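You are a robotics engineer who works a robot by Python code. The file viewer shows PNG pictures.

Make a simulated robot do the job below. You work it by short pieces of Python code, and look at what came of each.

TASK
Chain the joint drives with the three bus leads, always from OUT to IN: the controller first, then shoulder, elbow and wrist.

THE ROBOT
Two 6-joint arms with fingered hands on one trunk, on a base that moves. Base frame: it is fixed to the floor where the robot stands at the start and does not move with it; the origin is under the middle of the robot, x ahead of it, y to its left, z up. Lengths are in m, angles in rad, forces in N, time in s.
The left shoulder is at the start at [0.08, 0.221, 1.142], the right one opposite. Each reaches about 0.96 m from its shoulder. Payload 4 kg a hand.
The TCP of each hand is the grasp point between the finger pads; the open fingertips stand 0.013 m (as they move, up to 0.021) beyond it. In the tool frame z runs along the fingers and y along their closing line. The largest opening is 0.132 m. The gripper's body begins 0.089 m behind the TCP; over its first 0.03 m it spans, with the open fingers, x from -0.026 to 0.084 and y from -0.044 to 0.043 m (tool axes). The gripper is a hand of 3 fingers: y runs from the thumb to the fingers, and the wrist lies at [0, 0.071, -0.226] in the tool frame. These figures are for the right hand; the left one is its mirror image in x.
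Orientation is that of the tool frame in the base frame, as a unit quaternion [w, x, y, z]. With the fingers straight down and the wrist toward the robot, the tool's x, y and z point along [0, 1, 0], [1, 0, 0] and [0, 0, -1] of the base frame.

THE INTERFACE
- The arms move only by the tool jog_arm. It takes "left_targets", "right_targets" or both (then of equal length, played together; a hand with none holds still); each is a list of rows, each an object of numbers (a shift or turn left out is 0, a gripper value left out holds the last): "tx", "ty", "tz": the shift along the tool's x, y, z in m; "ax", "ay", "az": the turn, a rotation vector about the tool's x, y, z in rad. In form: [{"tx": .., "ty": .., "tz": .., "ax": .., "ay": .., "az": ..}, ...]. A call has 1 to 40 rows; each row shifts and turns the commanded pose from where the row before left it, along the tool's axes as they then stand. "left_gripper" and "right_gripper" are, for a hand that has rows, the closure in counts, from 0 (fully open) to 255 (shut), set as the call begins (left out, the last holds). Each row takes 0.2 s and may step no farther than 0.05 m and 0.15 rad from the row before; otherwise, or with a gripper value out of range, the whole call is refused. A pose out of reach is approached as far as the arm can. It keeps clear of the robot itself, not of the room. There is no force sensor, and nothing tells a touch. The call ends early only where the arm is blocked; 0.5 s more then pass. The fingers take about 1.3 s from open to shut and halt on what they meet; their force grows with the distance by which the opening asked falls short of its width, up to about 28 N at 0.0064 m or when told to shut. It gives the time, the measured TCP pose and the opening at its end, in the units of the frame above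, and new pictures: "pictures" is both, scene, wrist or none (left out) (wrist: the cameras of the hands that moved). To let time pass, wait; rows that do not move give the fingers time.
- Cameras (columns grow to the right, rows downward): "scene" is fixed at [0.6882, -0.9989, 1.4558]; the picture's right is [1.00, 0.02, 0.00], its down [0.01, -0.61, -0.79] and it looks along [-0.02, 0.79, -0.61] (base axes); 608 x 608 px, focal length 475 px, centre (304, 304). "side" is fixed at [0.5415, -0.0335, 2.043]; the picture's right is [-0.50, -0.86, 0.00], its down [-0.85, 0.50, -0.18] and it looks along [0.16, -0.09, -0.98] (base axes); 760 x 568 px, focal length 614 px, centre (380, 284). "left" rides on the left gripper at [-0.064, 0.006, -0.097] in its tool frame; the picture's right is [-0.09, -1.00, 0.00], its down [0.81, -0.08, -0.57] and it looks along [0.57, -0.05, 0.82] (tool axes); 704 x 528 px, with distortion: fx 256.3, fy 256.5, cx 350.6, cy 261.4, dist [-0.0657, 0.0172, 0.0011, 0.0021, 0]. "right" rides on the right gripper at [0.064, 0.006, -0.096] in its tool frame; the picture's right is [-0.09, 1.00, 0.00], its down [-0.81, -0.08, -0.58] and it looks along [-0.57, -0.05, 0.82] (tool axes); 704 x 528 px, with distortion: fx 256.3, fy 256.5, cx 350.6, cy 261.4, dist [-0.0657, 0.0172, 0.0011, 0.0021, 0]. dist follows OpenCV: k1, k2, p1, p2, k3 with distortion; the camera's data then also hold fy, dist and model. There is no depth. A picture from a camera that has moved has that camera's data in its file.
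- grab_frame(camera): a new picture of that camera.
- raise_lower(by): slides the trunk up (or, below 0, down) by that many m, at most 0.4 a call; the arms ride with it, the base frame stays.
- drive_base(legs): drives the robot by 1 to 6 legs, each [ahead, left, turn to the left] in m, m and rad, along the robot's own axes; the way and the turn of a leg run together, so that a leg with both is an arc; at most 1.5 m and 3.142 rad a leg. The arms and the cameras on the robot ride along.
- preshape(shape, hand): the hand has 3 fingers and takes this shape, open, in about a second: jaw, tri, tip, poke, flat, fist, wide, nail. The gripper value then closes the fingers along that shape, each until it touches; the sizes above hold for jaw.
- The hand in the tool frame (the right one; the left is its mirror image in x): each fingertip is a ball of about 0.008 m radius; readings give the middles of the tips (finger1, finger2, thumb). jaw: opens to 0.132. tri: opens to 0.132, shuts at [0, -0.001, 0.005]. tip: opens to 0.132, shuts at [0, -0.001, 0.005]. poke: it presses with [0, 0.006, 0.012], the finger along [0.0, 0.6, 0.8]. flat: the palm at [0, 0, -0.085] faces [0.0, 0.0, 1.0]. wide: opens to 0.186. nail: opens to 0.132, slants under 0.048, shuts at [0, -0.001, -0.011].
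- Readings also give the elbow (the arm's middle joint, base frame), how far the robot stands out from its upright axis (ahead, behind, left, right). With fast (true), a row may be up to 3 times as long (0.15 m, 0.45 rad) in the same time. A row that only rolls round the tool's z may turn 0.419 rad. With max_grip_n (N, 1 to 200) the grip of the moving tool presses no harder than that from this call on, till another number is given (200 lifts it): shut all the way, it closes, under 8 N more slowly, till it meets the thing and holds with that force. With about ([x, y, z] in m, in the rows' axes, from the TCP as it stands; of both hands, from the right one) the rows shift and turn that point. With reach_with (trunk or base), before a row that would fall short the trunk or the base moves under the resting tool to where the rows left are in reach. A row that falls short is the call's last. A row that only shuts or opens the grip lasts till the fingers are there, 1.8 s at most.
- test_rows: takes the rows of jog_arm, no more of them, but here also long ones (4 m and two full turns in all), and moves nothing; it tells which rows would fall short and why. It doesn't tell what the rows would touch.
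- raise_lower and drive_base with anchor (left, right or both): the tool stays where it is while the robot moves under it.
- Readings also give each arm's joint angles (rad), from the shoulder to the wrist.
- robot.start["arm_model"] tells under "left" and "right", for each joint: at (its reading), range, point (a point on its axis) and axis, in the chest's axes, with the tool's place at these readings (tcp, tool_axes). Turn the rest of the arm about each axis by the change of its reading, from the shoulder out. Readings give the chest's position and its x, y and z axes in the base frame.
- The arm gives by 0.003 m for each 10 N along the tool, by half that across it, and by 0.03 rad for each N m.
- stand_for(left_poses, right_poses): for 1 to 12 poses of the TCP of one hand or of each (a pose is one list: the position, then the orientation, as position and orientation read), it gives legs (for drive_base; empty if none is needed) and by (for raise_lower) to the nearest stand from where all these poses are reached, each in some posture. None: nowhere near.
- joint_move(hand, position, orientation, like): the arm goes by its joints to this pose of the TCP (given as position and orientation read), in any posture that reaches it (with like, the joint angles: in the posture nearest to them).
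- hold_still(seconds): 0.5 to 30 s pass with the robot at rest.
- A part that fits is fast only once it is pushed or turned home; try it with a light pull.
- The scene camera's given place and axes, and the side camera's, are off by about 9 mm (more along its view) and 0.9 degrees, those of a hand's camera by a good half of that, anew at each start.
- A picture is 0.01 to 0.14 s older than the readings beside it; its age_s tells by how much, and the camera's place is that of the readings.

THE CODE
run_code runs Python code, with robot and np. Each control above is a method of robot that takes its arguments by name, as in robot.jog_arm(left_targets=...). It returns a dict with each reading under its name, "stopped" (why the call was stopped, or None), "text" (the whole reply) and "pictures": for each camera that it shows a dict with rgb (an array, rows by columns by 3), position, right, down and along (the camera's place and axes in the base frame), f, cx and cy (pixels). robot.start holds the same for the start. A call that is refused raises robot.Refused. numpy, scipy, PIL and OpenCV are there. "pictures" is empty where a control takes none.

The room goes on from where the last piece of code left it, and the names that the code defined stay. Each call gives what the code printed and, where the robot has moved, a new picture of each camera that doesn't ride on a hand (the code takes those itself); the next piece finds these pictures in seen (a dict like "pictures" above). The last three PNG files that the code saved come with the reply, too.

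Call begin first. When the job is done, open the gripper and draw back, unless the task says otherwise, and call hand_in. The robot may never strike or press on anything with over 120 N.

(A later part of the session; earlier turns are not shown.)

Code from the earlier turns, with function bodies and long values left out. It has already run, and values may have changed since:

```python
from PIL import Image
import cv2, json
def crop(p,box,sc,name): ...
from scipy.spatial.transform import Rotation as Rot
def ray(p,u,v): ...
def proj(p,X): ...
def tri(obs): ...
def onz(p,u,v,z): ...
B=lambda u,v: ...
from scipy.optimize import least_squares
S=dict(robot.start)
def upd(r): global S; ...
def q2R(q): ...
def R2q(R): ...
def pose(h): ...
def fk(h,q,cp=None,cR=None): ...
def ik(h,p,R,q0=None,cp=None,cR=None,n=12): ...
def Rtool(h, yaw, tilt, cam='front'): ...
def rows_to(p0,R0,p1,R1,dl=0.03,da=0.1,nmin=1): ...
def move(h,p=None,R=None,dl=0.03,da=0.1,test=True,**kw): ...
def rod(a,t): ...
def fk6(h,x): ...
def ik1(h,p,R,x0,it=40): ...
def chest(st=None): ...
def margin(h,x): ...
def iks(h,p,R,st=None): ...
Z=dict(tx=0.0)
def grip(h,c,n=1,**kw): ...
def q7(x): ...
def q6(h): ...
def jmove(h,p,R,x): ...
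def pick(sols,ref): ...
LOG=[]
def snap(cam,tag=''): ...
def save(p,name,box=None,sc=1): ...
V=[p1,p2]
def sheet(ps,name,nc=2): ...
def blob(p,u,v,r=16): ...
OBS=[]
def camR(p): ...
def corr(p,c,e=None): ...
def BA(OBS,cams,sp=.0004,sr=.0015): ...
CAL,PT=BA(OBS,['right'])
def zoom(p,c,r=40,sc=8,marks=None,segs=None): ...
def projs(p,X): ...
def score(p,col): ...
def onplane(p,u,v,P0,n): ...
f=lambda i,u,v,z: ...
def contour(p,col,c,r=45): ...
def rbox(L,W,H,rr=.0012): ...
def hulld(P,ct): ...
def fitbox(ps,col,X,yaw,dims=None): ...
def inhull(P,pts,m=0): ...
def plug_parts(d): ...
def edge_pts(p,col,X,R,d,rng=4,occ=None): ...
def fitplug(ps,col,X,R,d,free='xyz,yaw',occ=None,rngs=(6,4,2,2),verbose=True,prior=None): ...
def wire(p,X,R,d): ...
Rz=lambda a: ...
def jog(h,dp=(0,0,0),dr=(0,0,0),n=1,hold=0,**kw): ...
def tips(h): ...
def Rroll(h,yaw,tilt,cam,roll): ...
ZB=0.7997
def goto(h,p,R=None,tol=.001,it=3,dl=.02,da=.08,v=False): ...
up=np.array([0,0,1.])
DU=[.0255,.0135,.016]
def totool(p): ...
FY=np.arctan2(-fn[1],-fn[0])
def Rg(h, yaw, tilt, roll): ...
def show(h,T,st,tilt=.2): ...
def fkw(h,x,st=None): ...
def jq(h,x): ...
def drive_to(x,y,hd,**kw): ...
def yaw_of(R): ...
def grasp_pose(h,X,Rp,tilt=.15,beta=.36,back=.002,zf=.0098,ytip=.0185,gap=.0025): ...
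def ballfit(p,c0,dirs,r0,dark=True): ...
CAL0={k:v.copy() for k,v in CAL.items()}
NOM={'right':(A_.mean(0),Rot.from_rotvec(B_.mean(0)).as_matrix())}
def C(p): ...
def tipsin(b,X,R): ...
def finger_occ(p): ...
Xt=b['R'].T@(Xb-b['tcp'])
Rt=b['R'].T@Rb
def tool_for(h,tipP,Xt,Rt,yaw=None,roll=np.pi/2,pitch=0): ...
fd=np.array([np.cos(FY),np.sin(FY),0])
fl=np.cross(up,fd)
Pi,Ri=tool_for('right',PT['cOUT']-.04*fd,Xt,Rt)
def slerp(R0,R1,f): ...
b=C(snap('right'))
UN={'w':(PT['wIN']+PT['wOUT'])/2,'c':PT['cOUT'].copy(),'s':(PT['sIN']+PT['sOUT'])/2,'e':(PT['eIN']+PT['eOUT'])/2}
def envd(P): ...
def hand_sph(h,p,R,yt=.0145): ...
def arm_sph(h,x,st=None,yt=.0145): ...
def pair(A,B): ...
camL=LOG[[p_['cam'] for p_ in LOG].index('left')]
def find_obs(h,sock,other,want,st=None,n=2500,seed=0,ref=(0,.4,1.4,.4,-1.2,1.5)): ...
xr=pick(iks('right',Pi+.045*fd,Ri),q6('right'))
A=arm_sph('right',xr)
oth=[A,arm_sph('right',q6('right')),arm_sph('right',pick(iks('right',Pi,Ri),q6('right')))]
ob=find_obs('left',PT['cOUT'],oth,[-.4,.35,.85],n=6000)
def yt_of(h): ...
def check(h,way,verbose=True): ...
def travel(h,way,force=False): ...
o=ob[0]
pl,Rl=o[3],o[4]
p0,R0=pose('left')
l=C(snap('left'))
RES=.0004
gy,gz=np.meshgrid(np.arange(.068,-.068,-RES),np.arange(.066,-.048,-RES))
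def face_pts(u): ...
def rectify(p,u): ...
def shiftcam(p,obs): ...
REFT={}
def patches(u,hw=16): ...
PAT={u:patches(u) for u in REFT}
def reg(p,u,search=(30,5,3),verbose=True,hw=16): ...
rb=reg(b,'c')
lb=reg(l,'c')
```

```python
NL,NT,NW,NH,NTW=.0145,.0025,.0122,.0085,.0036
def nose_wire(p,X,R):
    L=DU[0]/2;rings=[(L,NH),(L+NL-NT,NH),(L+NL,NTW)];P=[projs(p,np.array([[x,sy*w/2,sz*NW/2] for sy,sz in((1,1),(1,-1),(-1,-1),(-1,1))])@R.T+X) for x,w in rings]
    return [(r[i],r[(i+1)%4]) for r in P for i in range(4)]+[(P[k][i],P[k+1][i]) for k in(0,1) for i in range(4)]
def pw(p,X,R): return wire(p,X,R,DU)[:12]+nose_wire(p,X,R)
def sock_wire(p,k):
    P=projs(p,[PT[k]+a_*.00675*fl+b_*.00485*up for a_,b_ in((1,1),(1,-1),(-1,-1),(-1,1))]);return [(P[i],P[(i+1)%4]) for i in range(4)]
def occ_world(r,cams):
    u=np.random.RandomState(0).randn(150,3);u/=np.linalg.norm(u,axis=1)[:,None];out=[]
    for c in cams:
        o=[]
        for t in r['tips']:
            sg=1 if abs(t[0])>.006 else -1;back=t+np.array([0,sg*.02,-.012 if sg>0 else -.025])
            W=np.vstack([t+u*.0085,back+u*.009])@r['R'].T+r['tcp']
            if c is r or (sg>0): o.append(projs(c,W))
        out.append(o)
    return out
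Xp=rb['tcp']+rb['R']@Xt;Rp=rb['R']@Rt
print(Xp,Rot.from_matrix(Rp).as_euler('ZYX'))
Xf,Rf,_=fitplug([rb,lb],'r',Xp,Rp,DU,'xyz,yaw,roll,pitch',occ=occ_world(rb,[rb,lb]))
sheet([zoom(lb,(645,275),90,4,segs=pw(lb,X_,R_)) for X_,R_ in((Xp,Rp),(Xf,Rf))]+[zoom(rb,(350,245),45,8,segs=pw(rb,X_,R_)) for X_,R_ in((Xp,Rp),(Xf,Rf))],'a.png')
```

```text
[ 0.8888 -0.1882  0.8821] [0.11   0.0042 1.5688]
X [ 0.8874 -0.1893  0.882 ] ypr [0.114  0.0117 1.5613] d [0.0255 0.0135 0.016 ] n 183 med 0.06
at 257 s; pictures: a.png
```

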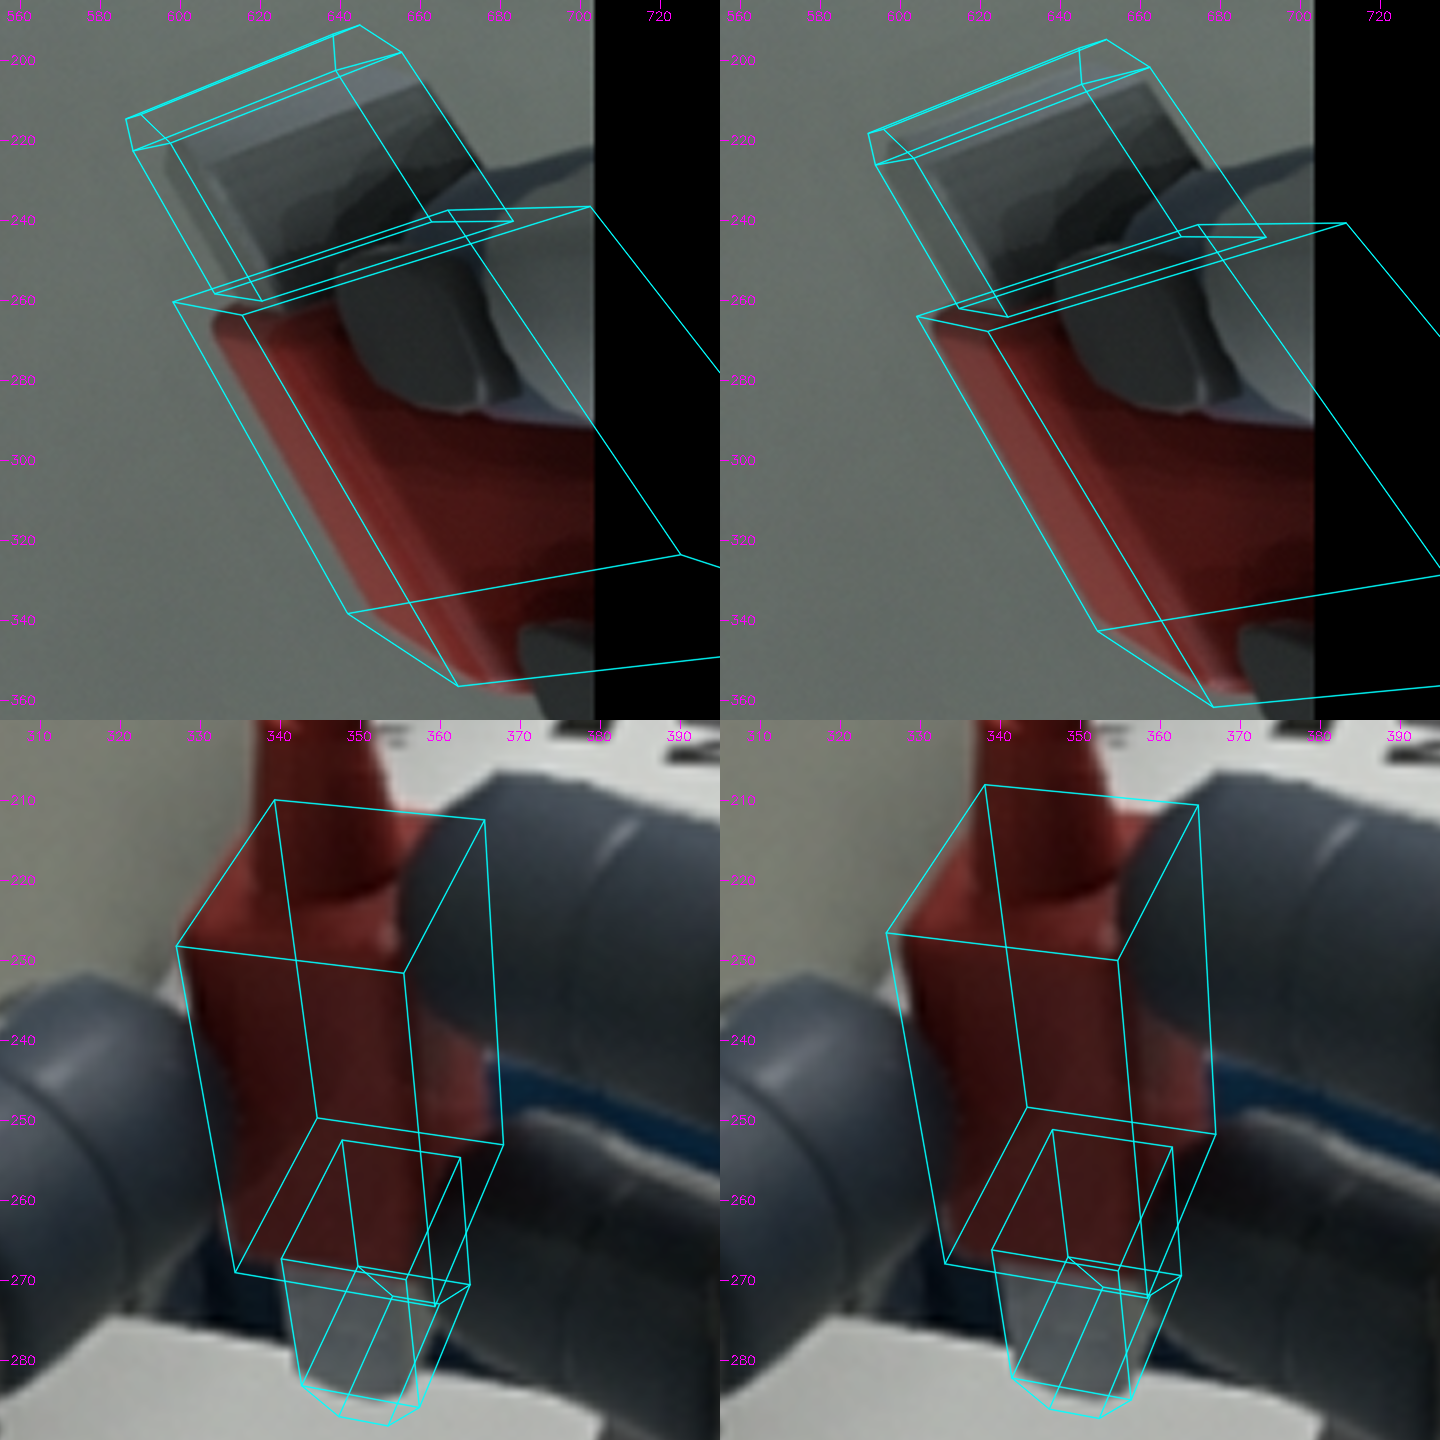

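```python
NL,NW=.0135,.0118
IH=dict(Xt=rb['R'].T@(Xf-rb['tcp']),Rt=rb['R'].T@Rf,col='r',h='right')
ST={}
def state(k,fit=True,name='a.png',verbose=False):
    h=IH['h'];o='left' if h=='right' else 'right';u=k[0]
    r=reg(C(snap(h)),u,verbose=verbose);l=reg(C(snap(o)),u,verbose=verbose)
    X0=r['tcp']+r['R']@IH['Xt'];R0=r['R']@IH['Rt'];X,R=X0,R0
    if fit:
        pr=lambda Xn,Rn:np.r_[(Xn-X0)/.004,Rot.from_matrix(Rn@R0.T).as_rotvec()/.04]
        X,R,_=fitplug([r,l],IH['col'],X0,R0,DU,'xyz,yaw,roll,pitch',occ=occ_world(r,[r,l]),rngs=(4,2,2),verbose=verbose,prior=pr)
    F=np.c_[fd,fl,up];tip=X+R[:,0]*(DU[0]/2+NL);Rd=F@rod([1,0,0],np.pi/2 if h=='right' else -np.pi/2)
    er=F.T@Rot.from_matrix(R@Rd.T).as_rotvec()
    print('tip fwd/left/up',((tip-PT[k])@F*1000).round(2),'roll/pitch/yaw deg',np.degrees(er).round(1),'slip',((X-X0)@F*1000).round(1),'w',S[h+'_grip_width'])
    ST.update(r=r,l=l,X=X,R=R,tip=tip,Rd=Rd,k=k)
    if name:
        c1=proj(l,PT[k]-.012*fd);c2=proj(r,PT[k]-.012*fd)
        sheet([zoom(l,c1,45,7),zoom(r,c2,45,7),zoom(l,c1,45,7,segs=pw(l,X,R)+sock_wire(l,k)),zoom(r,c2,45,7,segs=pw(r,X,R)+sock_wire(r,k))],name)
def keep():
    r=ST['r'];IH['Xt']=r['R'].T@(ST['X']-r['tcp']);IH['Rt']=r['R'].T@ST['R']
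def servo(fwd,lat=0,upz=0,rot=True,gain=1.,dl=.004):
    h=IH['h'];r=ST['r'];tgt=PT[ST['k']]+fwd*fd+lat*fl+upz*up
    dR=ST['Rd']@ST['R'].T if rot else np.eye(3)
    p1=tgt+dR@(r['tcp']-ST['tip']);p1=r['tcp']+gain*(p1-r['tcp'])
    rows=rows_to(r['tcp'],r['R'],p1,dR@r['R'],dl,.03)+[Z]*3
    upd(robot.jog_arm(**{h+'_targets':rows}))
state('cOUT',name=None)
servo(-.025,0,.006,dl=.01);state('cOUT',name=None);keep()
servo(-.010);state('cOUT',verbose=True);keep()
```

```text
tip fwd/left/up [-70.54   0.61  37.54] roll/pitch/yaw deg [-0.7  0.4  0.4] slip [ 0.   1.2 -0.4] w 0.0108
tip fwd/left/up [-24.23   1.     6.79] roll/pitch/yaw deg [-0.2 -0.  -0.3] slip [ 0.6  1.2 -0.6] w 0.0107
reg right 7 med px 0.10 [ 0.1  1.3  0.  -1.3 -0.4 -0. ]
reg left 69 med px 0.10 [-2.  -1.  -2.1 -2.1  1.7  5.9]
X [ 0.9476 -0.1834  0.8438] ypr [ 0.1144 -0.0093  1.5651] d [0.0255 0.0135 0.016 ] n 155 med 0.09
tip fwd/left/up [-9.8   0.1   0.48] roll/pitch/yaw deg [-0.3 -0.5  0.4] slip [ 0.1 -0.1  0.1] w 0.0107
at 261 s; pictures: scene, side, a.png
```

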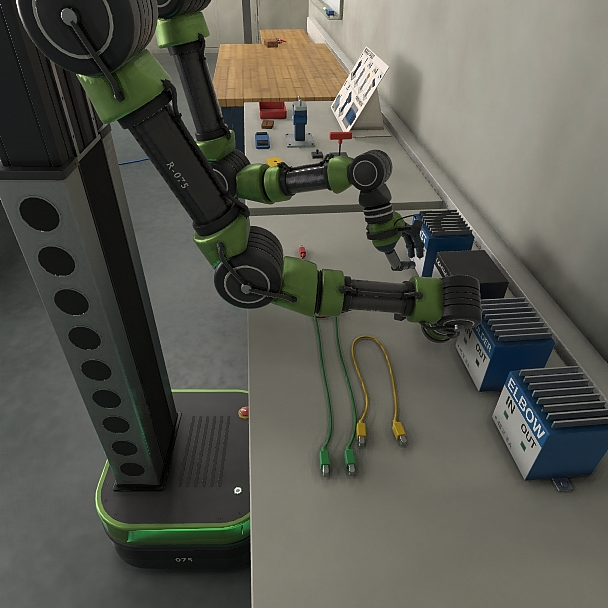

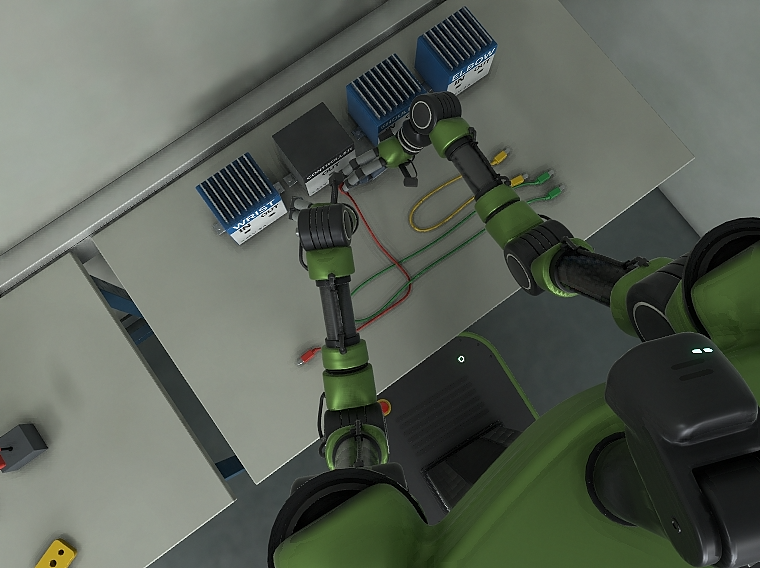

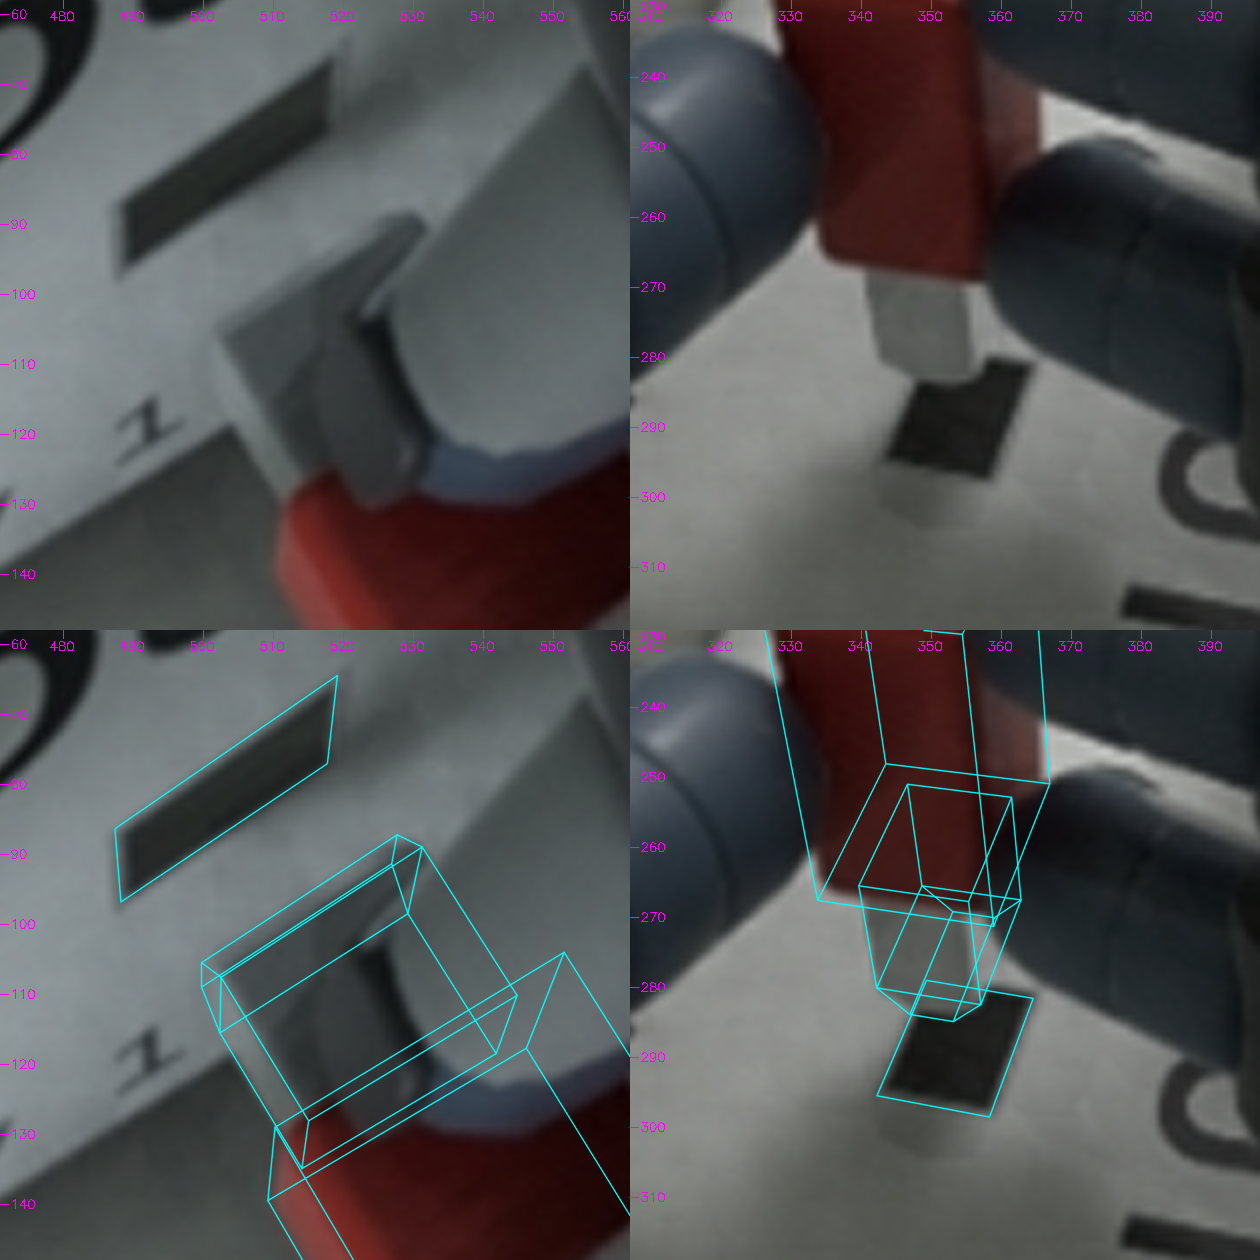

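```python
servo(-.003,rot=False,dl=.002);state('cOUT',verbose=True)
save(ST['r'],'b.png');q=ST['r']
Image.fromarray(np.clip(np.dstack([rectify(q,'c')[0],REFT['c'],REFT['c']])*1.3,0,255).astype(np.uint8).repeat(2,0).repeat(2,1)).save('c.png')
```

```text
reg failed 3
reg left 65 med px 0.08 [-1.9 -0.9 -2.  -2.1  2.5  5.1]
X [ 0.954  -0.1829  0.8444] ypr [ 0.1137 -0.0013  1.57  ] d [0.0255 0.0135 0.016 ] n 159 med 0.17
tip fwd/left/up [-3.4  -0.07  0.86] roll/pitch/yaw deg [-0.  -0.1  0.4] slip [ 0.9  1.7 -1. ] w 0.0107
at 263 s; pictures: scene, side, a.png, b.png, c.png
```

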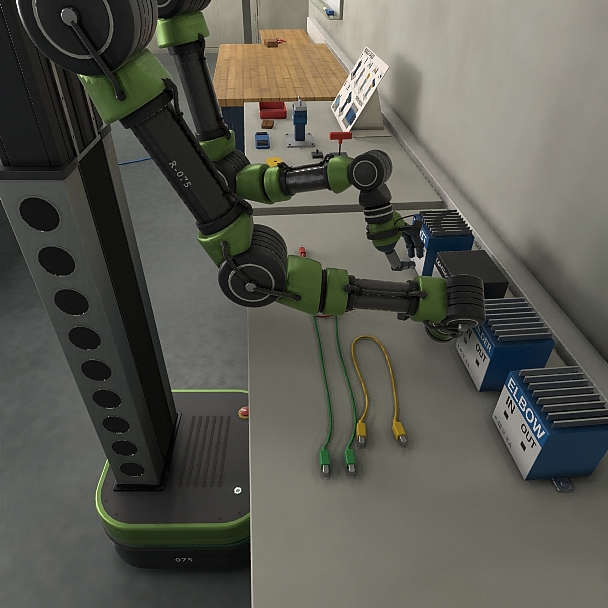

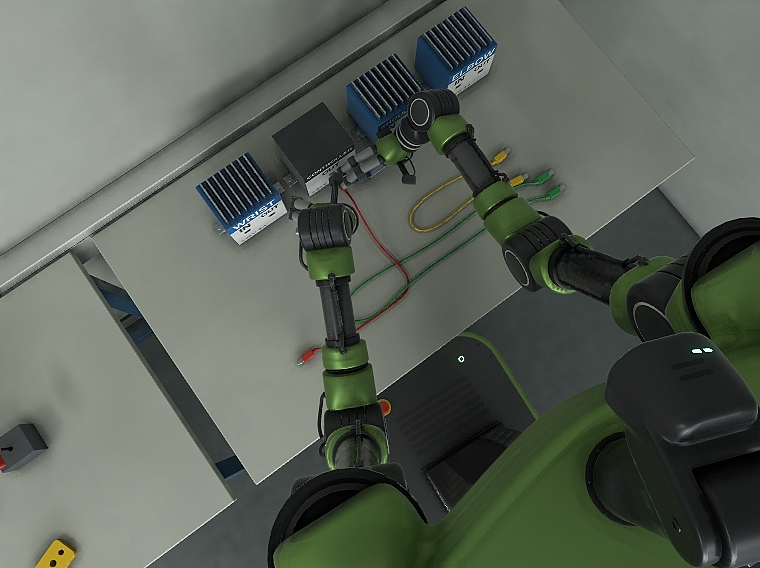

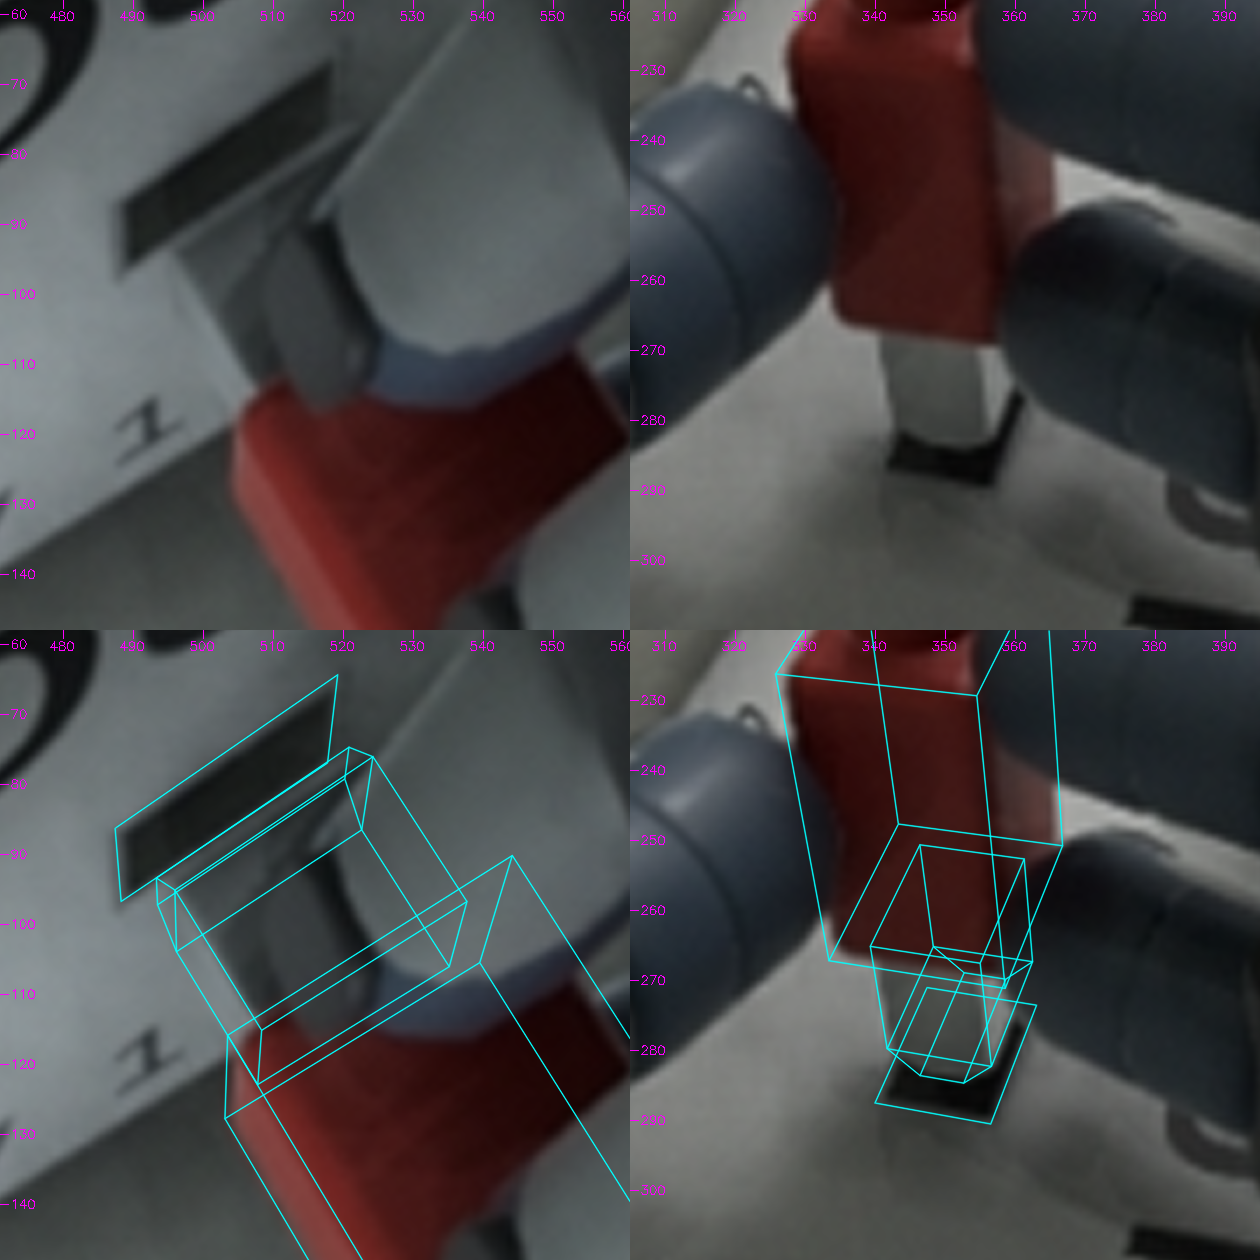

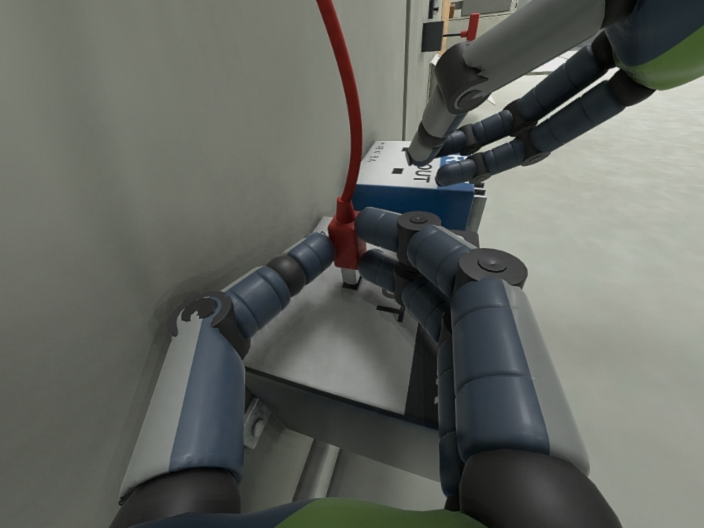

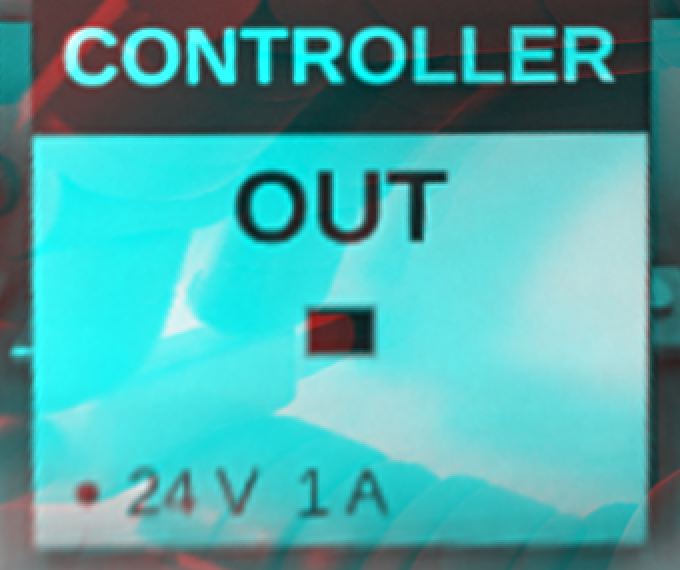

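```python
_reg=reg;LASTE={'right':np.array([.1,1.3,0,-1.3,-.4,0])*.001}
def reg(p,u,verbose=True,**kw):
    import io,contextlib
    buf=io.StringIO()
    with contextlib.redirect_stdout(buf): q=_reg(p,u,verbose=True,**kw)
    t=buf.getvalue().split()
    if t[1]!='failed' and int(t[2])>=15:
        LASTE[p['cam']]=np.r_[q['position']-p['position'],Rot.from_matrix(camR(q)@camR(p).T).as_rotvec()]
        if verbose: print(buf.getvalue().strip())
        return q
    e=LASTE.get(p['cam'],np.zeros(6));q=corr(p,np.zeros(6),e);dR=cv2.Rodrigues(e[3:])[0];q['R']=dR@p['R'];q['tcp']=q['position']+dR@(p['tcp']-p['position'])
    if verbose: print('reg',p['cam'],'from memory')
    return q
def step(f=0,l=0,u=0,n=None,h=None):
    d=(f*fd+l*fl+u*up)*.001
    jog(h or IH['h'],d,n=n or max(1,int(np.ceil(np.linalg.norm(d)/.0015))),hold=3)
step(3,0,-.5);state('cOUT',name=None)
step(3);state('cOUT')
```

```text
tip fwd/left/up [ 0.38 -0.02 -0.7 ] roll/pitch/yaw deg [ 0.3 -0.2  0.4] slip [ 0.1  0.2 -0.2] w 0.0104
tip fwd/left/up [ 2.1  -1.29  1.23] roll/pitch/yaw deg [-0.2 -0.6  0.3] slip [0.2 0.  0.3] w 0.0
at 266 s; pictures: scene, side, a.png
```

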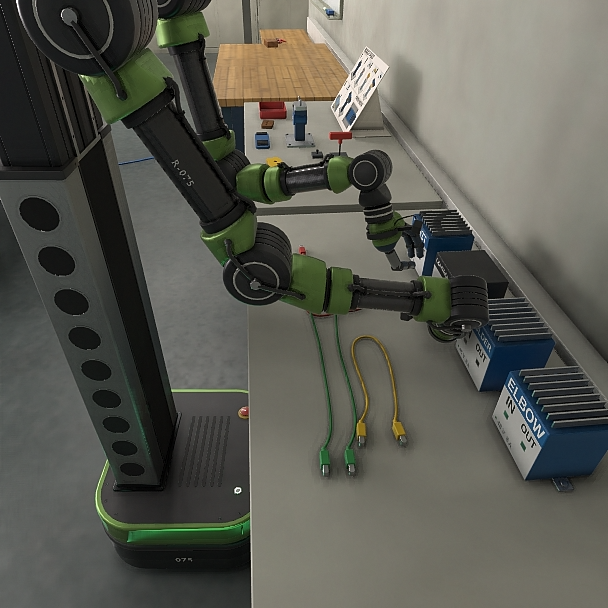

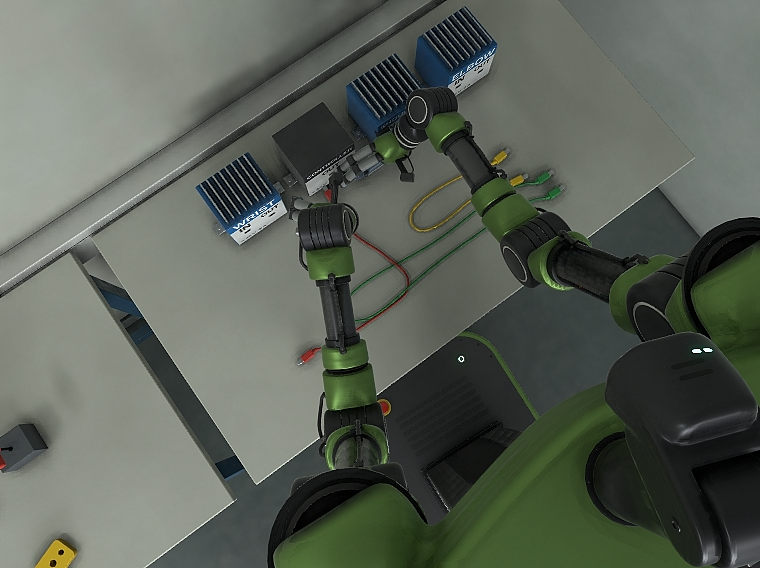

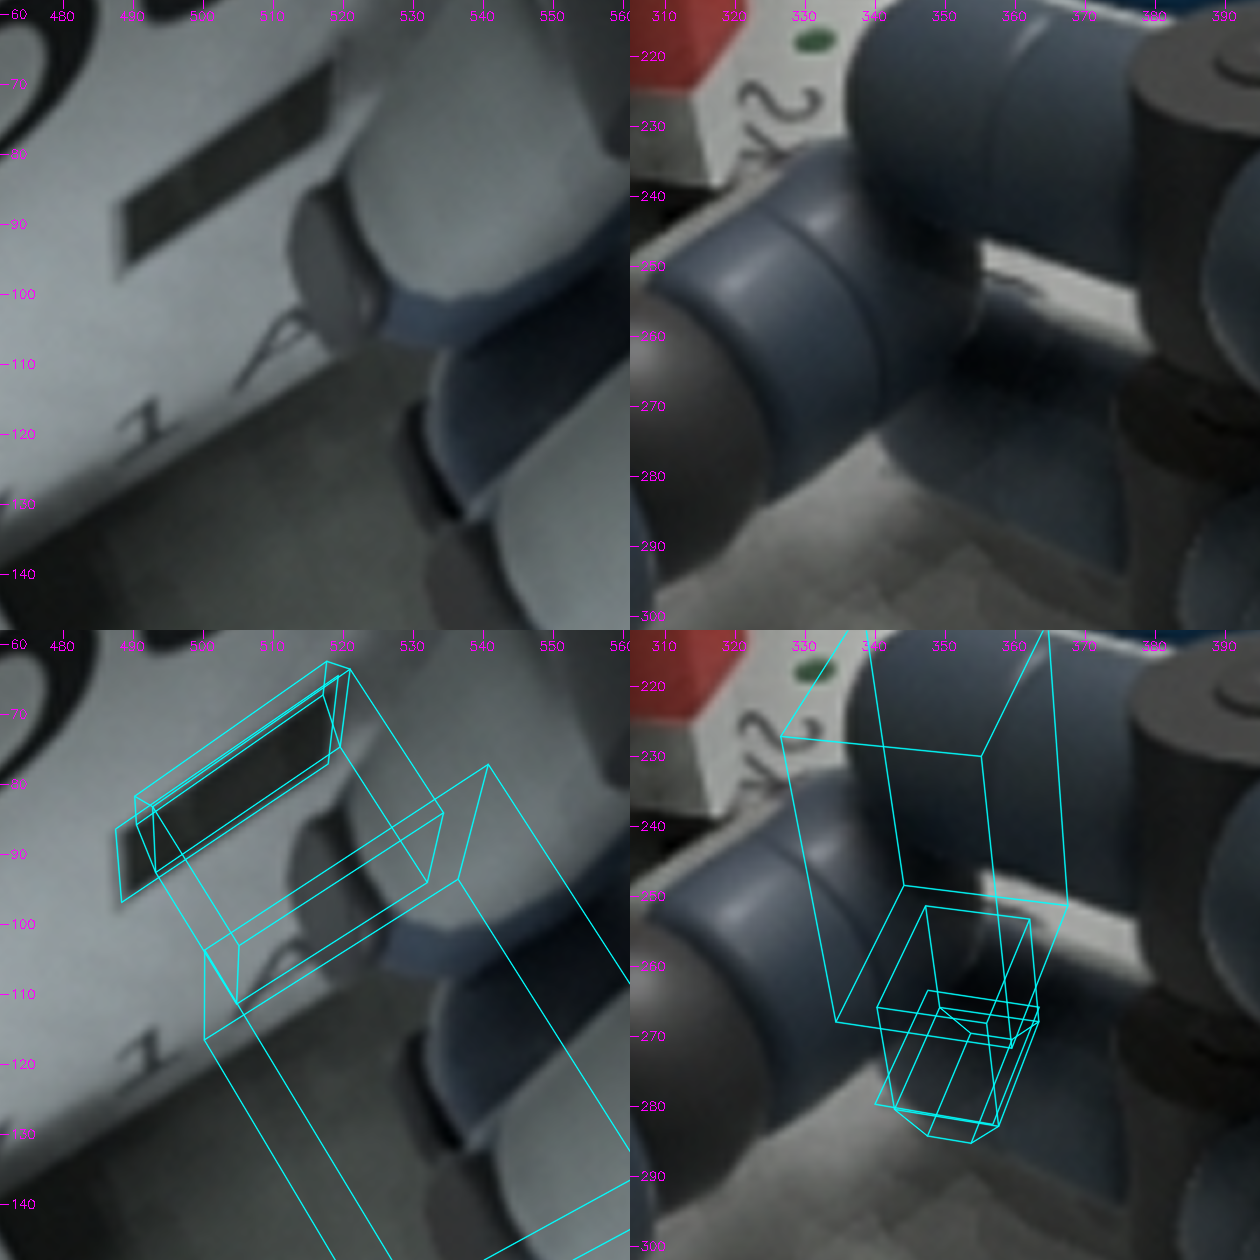

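```python
r1,l1,r2,l2=LOG[-4:]
sheet([zoom(l1,(510,95),35,10),zoom(r1,(350,265),35,10),zoom(LOG[-5],(510,95),35,10),zoom(LOG[-6],(350,265),35,10)],'a.png')
sheet([l2,r2],'b.png')
for q in LOG[-10::2]: print(q['cam'],C(q)['tcp'],q['tips'].tolist())
jog('right',-.05*fd+.04*up-.02*fl,n=4,hold=1);
```

```text
right [ 0.9323 -0.1961  0.8537] [[0.0117, 0.0137, 0.0032], [-0.0122, 0.0116, 0.0064], [-0.0003, -0.014, 0.0036]]
right [ 0.9474 -0.1962  0.8474] [[0.0117, 0.0137, 0.0032], [-0.0122, 0.0116, 0.0064], [-0.0003, -0.014, 0.0036]]
right [ 0.9531 -0.1962  0.8489] [[0.0117, 0.0137, 0.0032], [-0.0122, 0.0116, 0.0064], [-0.0003, -0.014, 0.0036]]
right [ 0.9574 -0.1954  0.8466] [[0.0117, 0.0137, 0.0032], [-0.0122, 0.0116, 0.0064], [-0.0003, -0.014, 0.0036]]
right [ 0.9591 -0.1963  0.8478] [[0.0119, 0.0033, 0.0041], [-0.0123, 0.0034, 0.0047], [-0.0005, -0.0038, 0.0033]]
at 267 s; pictures: scene, side, a.png, b.png
```

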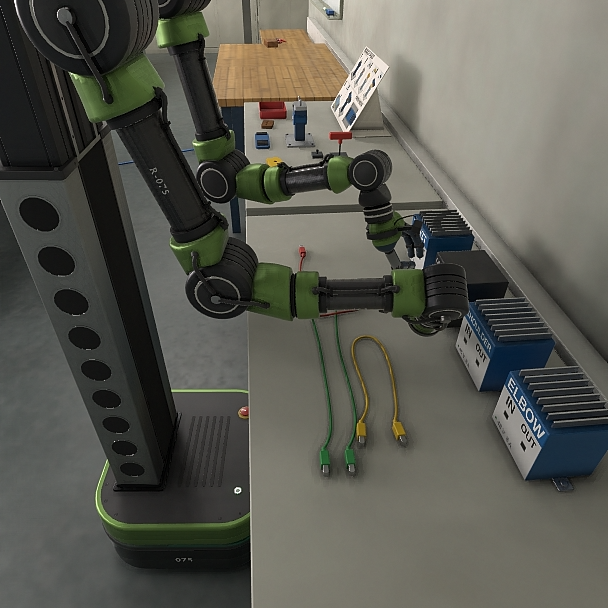

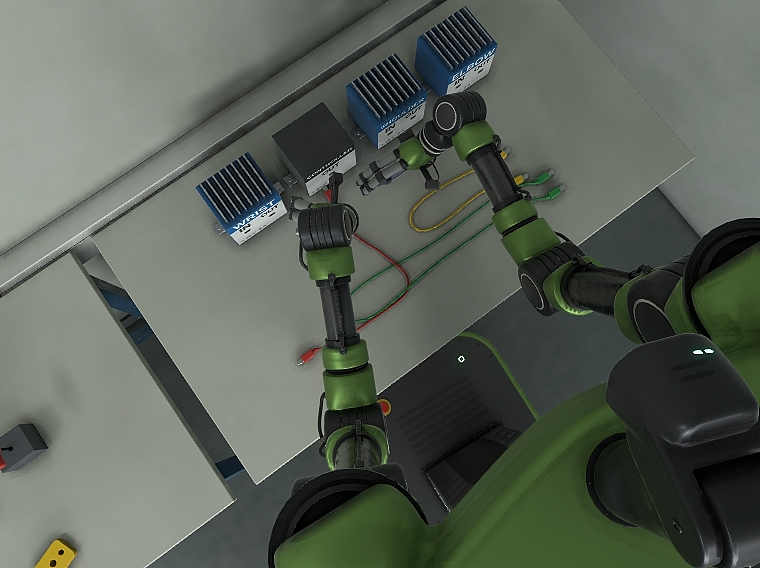

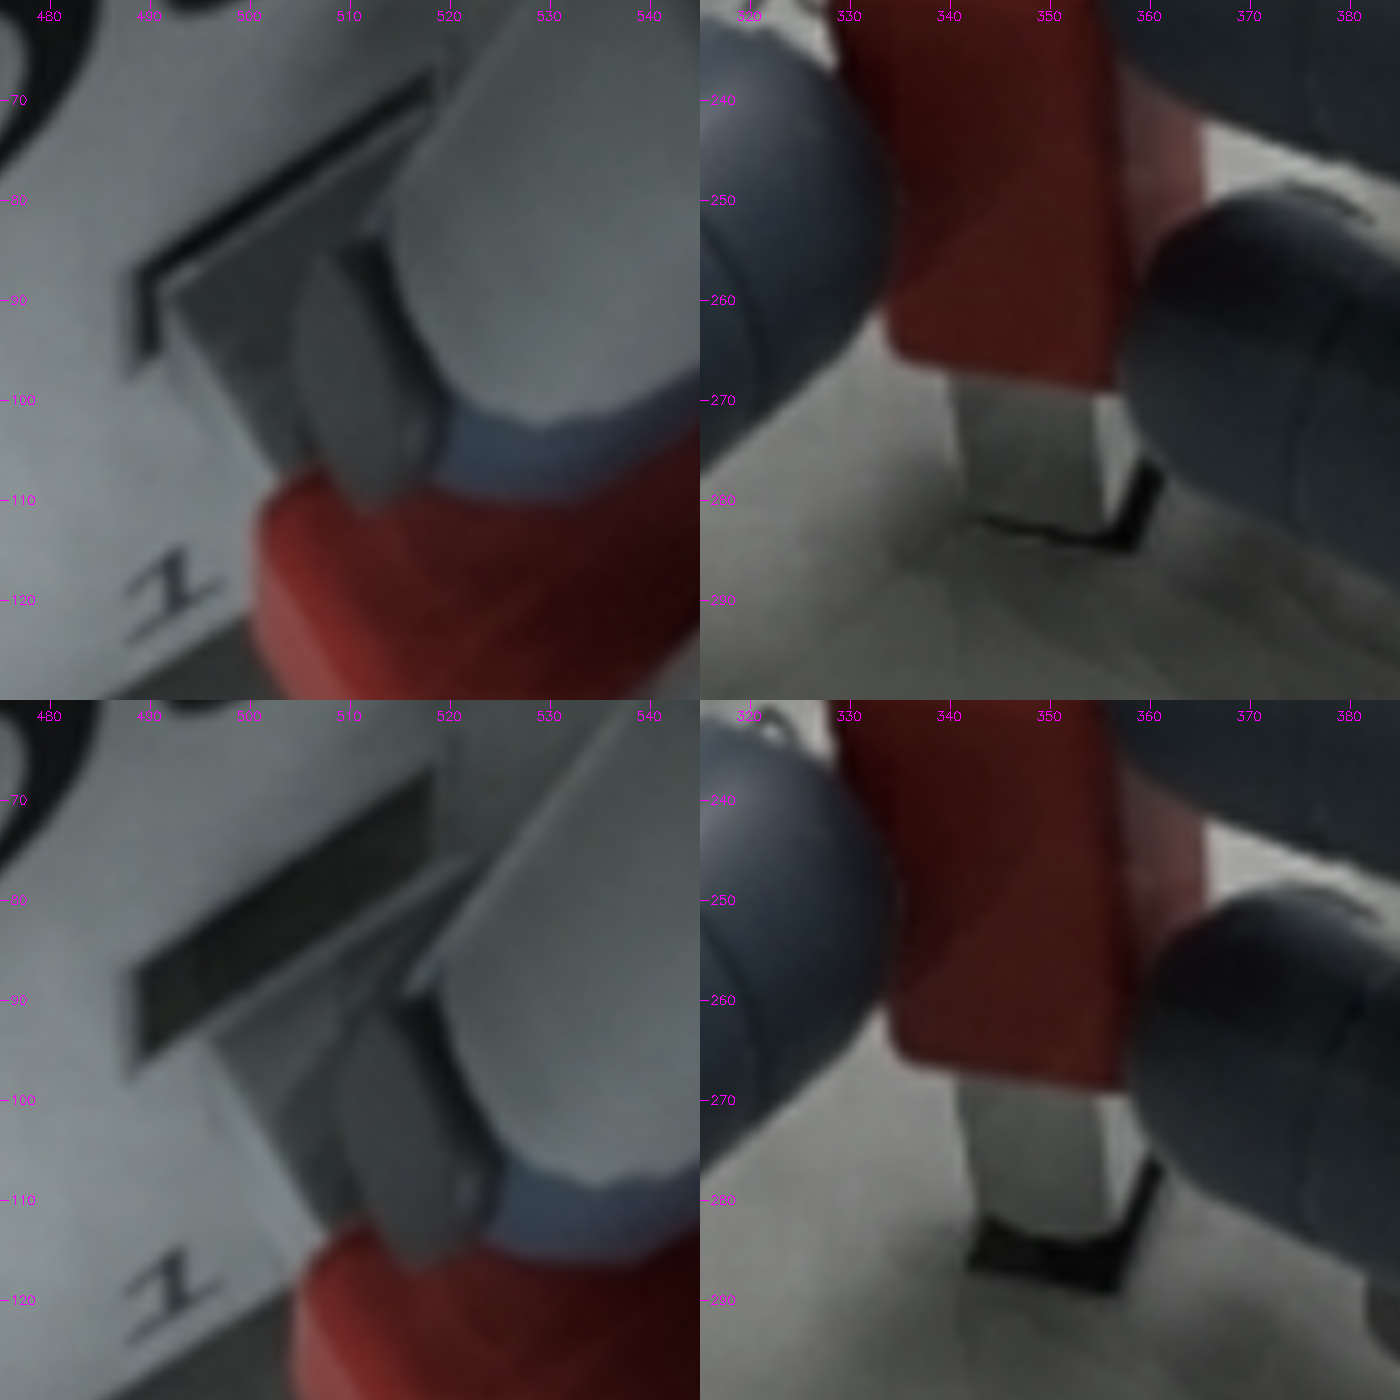

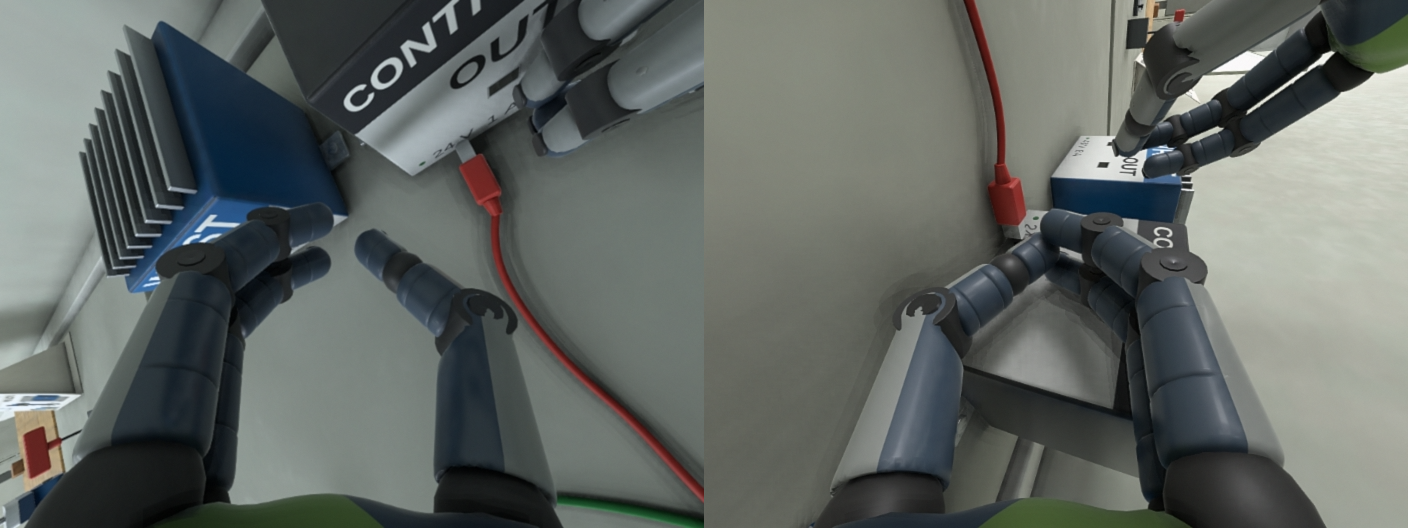

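```python
p0,R0=pose('left')
travel('left',[(p0+[-.05,.12,.08],R0),([.80,.25,1.0],R0)])
grip('right',190,max_grip_n=200)
R=Rg('right',FY,.2,0.)
travel('right',[([.88,-.19,.92],slerp(pose('right')[1],R,.4)),([.90,-.16,.87],R)])
upd(robot.hold_still(seconds=.5))
a=reg(C(snap('right')),'c');save(a,'a.png',sc=2)
```

```text
left path: env 0.021 other 0.072 joint -0.19 j6 1.56 [ 0.65 -0.01  2.27  0.5  -2.2   0.46]
NOT MOVED
right path: env 0.049 other -0.097 joint 0.07 j6 1.65 [-0.61  0.34  1.46 -0.74 -1.94 -1.2 ]
NOT MOVED
reg right 101 med px 0.04 [-0.   1.7  0.7 -4.4  1.9 -2.6]
at 269 s; pictures: scene, side, a.png
```

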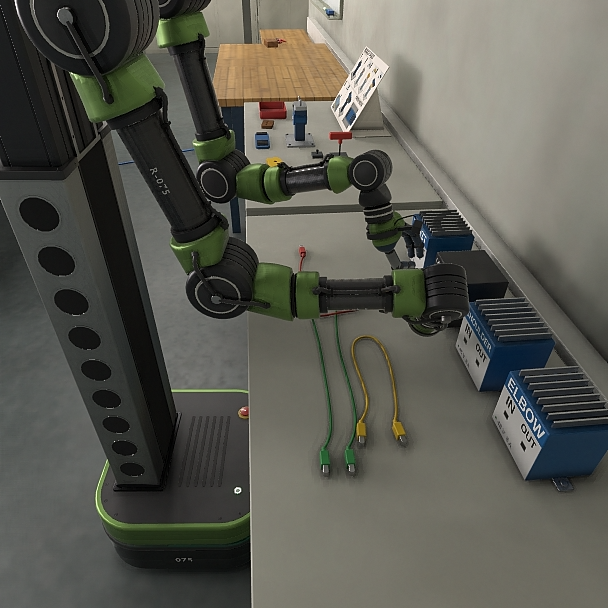

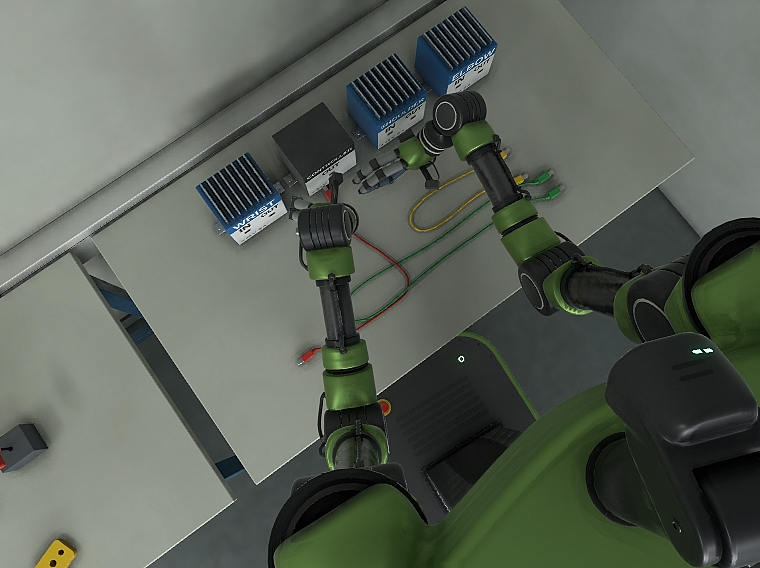

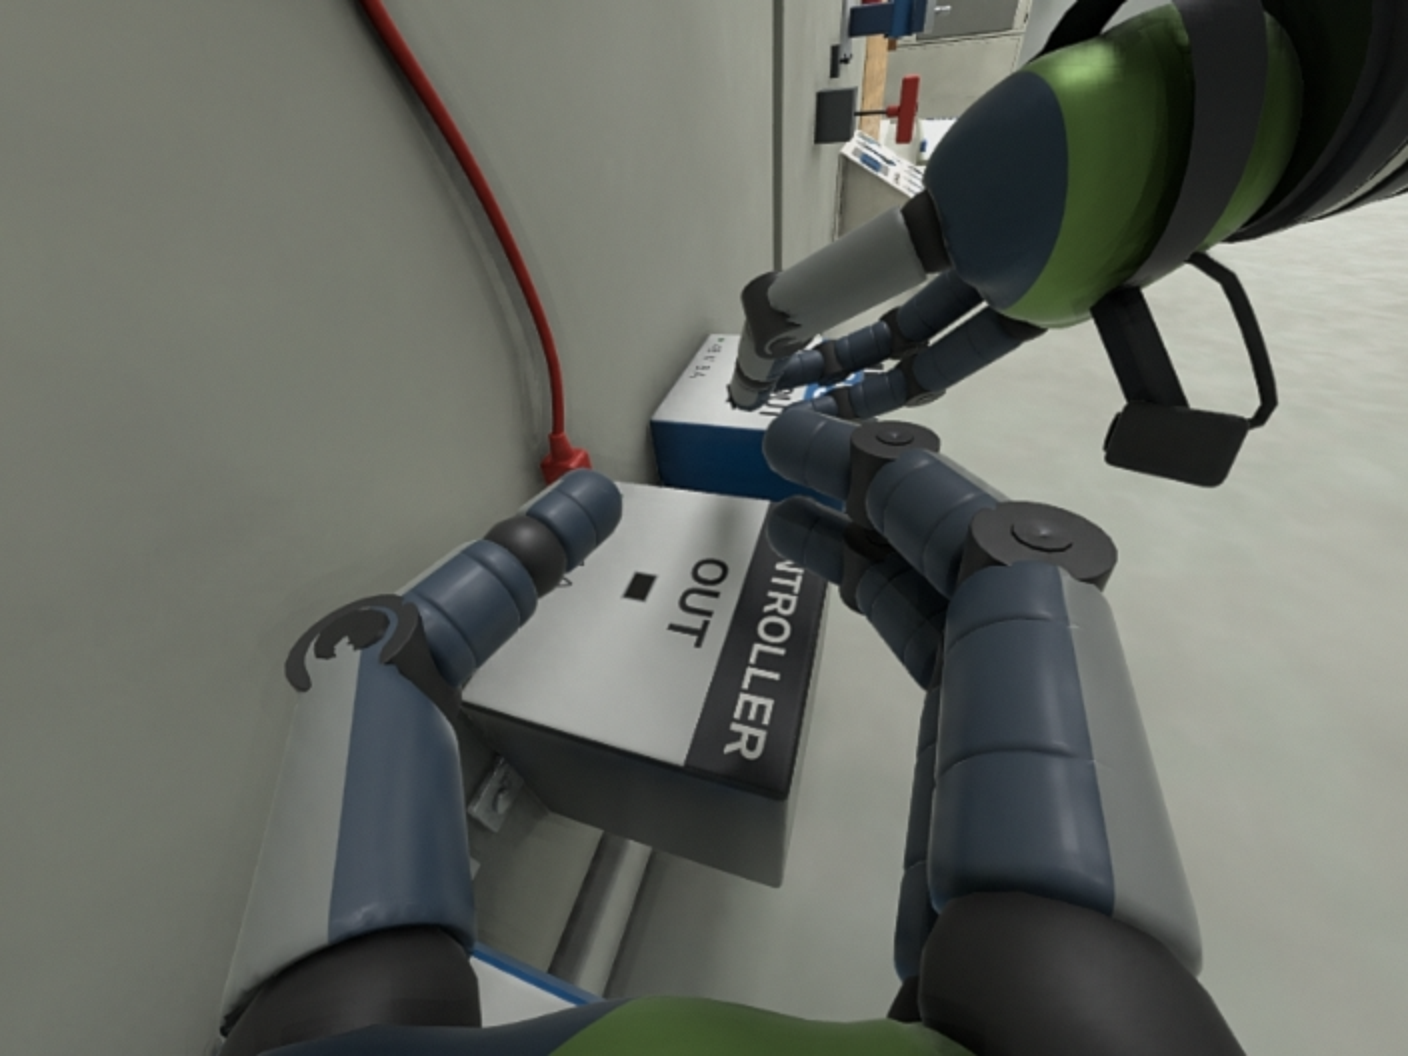

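```python
_hs=hand_sph
def hand_sph(h,p,R,yt=.0145):
    P,r=_hs(h,p,R,yt);s_=1 if h=='right' else -1
    return np.vstack([P,R@[.08*s_,.006,-.12]+p]),np.r_[r,.024]
lw=reg(C(snap('left')),'c')
Xq,Rq,_=fitplug([lw],'r',onz(lw,481,181,ZB+.008),Rz(FY),DU,'xy,yaw');print((Xq-PT['cOUT'])@np.c_[fd,fl,up])
sheet([zoom(lw,(481,181),50,7,segs=pw(lw,Xq,Rq))],'a.png',1)
cp,_=chest();hd=S['robot x, y, heading'][2]
for dz in(0,.06,.1):
    st=[cp[0],cp[1],hd,cp[2]+dz];print(dz);show('right',[('pick',Xq+[0,0,.005],FY,0),('ins',PT['cOUT']-.028*fd,FY,0),('pre',PT['cOUT']-.07*fd+.03*up,FY,0)],st)
```

```text
reg left 70 med px 0.10 [-2.2 -1.1 -2.1 -1.3  0.3  5.6]
X [ 0.9533 -0.1565  0.8077] ypr [0.0919 0.     0.    ] d [0.0255 0.0135 0.016 ] n 119 med 0.35
[-0.0275  0.0261 -0.0359]
0
   pick [-0.56  0.48  1.07 -0.7  -1.72 -1.07] elbow [ 0.62 -0.28  1.08]
   ins [-0.52  0.43  1.24 -0.72 -1.78 -1.18] elbow [ 0.61 -0.29  1.07]
   pre [-0.56  0.33  1.48 -0.75 -1.91 -1.25] elbow [ 0.58 -0.31  1.05]
0.06
   pick [-0.56  0.53  0.8  -0.7  -1.55 -0.93] elbow [ 0.63 -0.27  1.15]
   ins [-0.52  0.45  1.03 -0.71 -1.64 -1.06] elbow [ 0.61 -0.29  1.13]
   pre [-0.56  0.32  1.32 -0.72 -1.78 -1.13] elbow [ 0.57 -0.31  1.11]
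0.1
   pick [-0.56  0.65  0.47 -0.71 -1.39 -0.79] elbow [ 0.66 -0.25  1.22]
   ins [-0.52  0.5   0.84 -0.7  -1.52 -0.96] elbow [ 0.63 -0.28  1.18]
   pre [-0.56  0.33  1.18 -0.7  -1.69 -1.05] elbow [ 0.58 -0.31  1.15]
at 269 s; pictures: a.png
```

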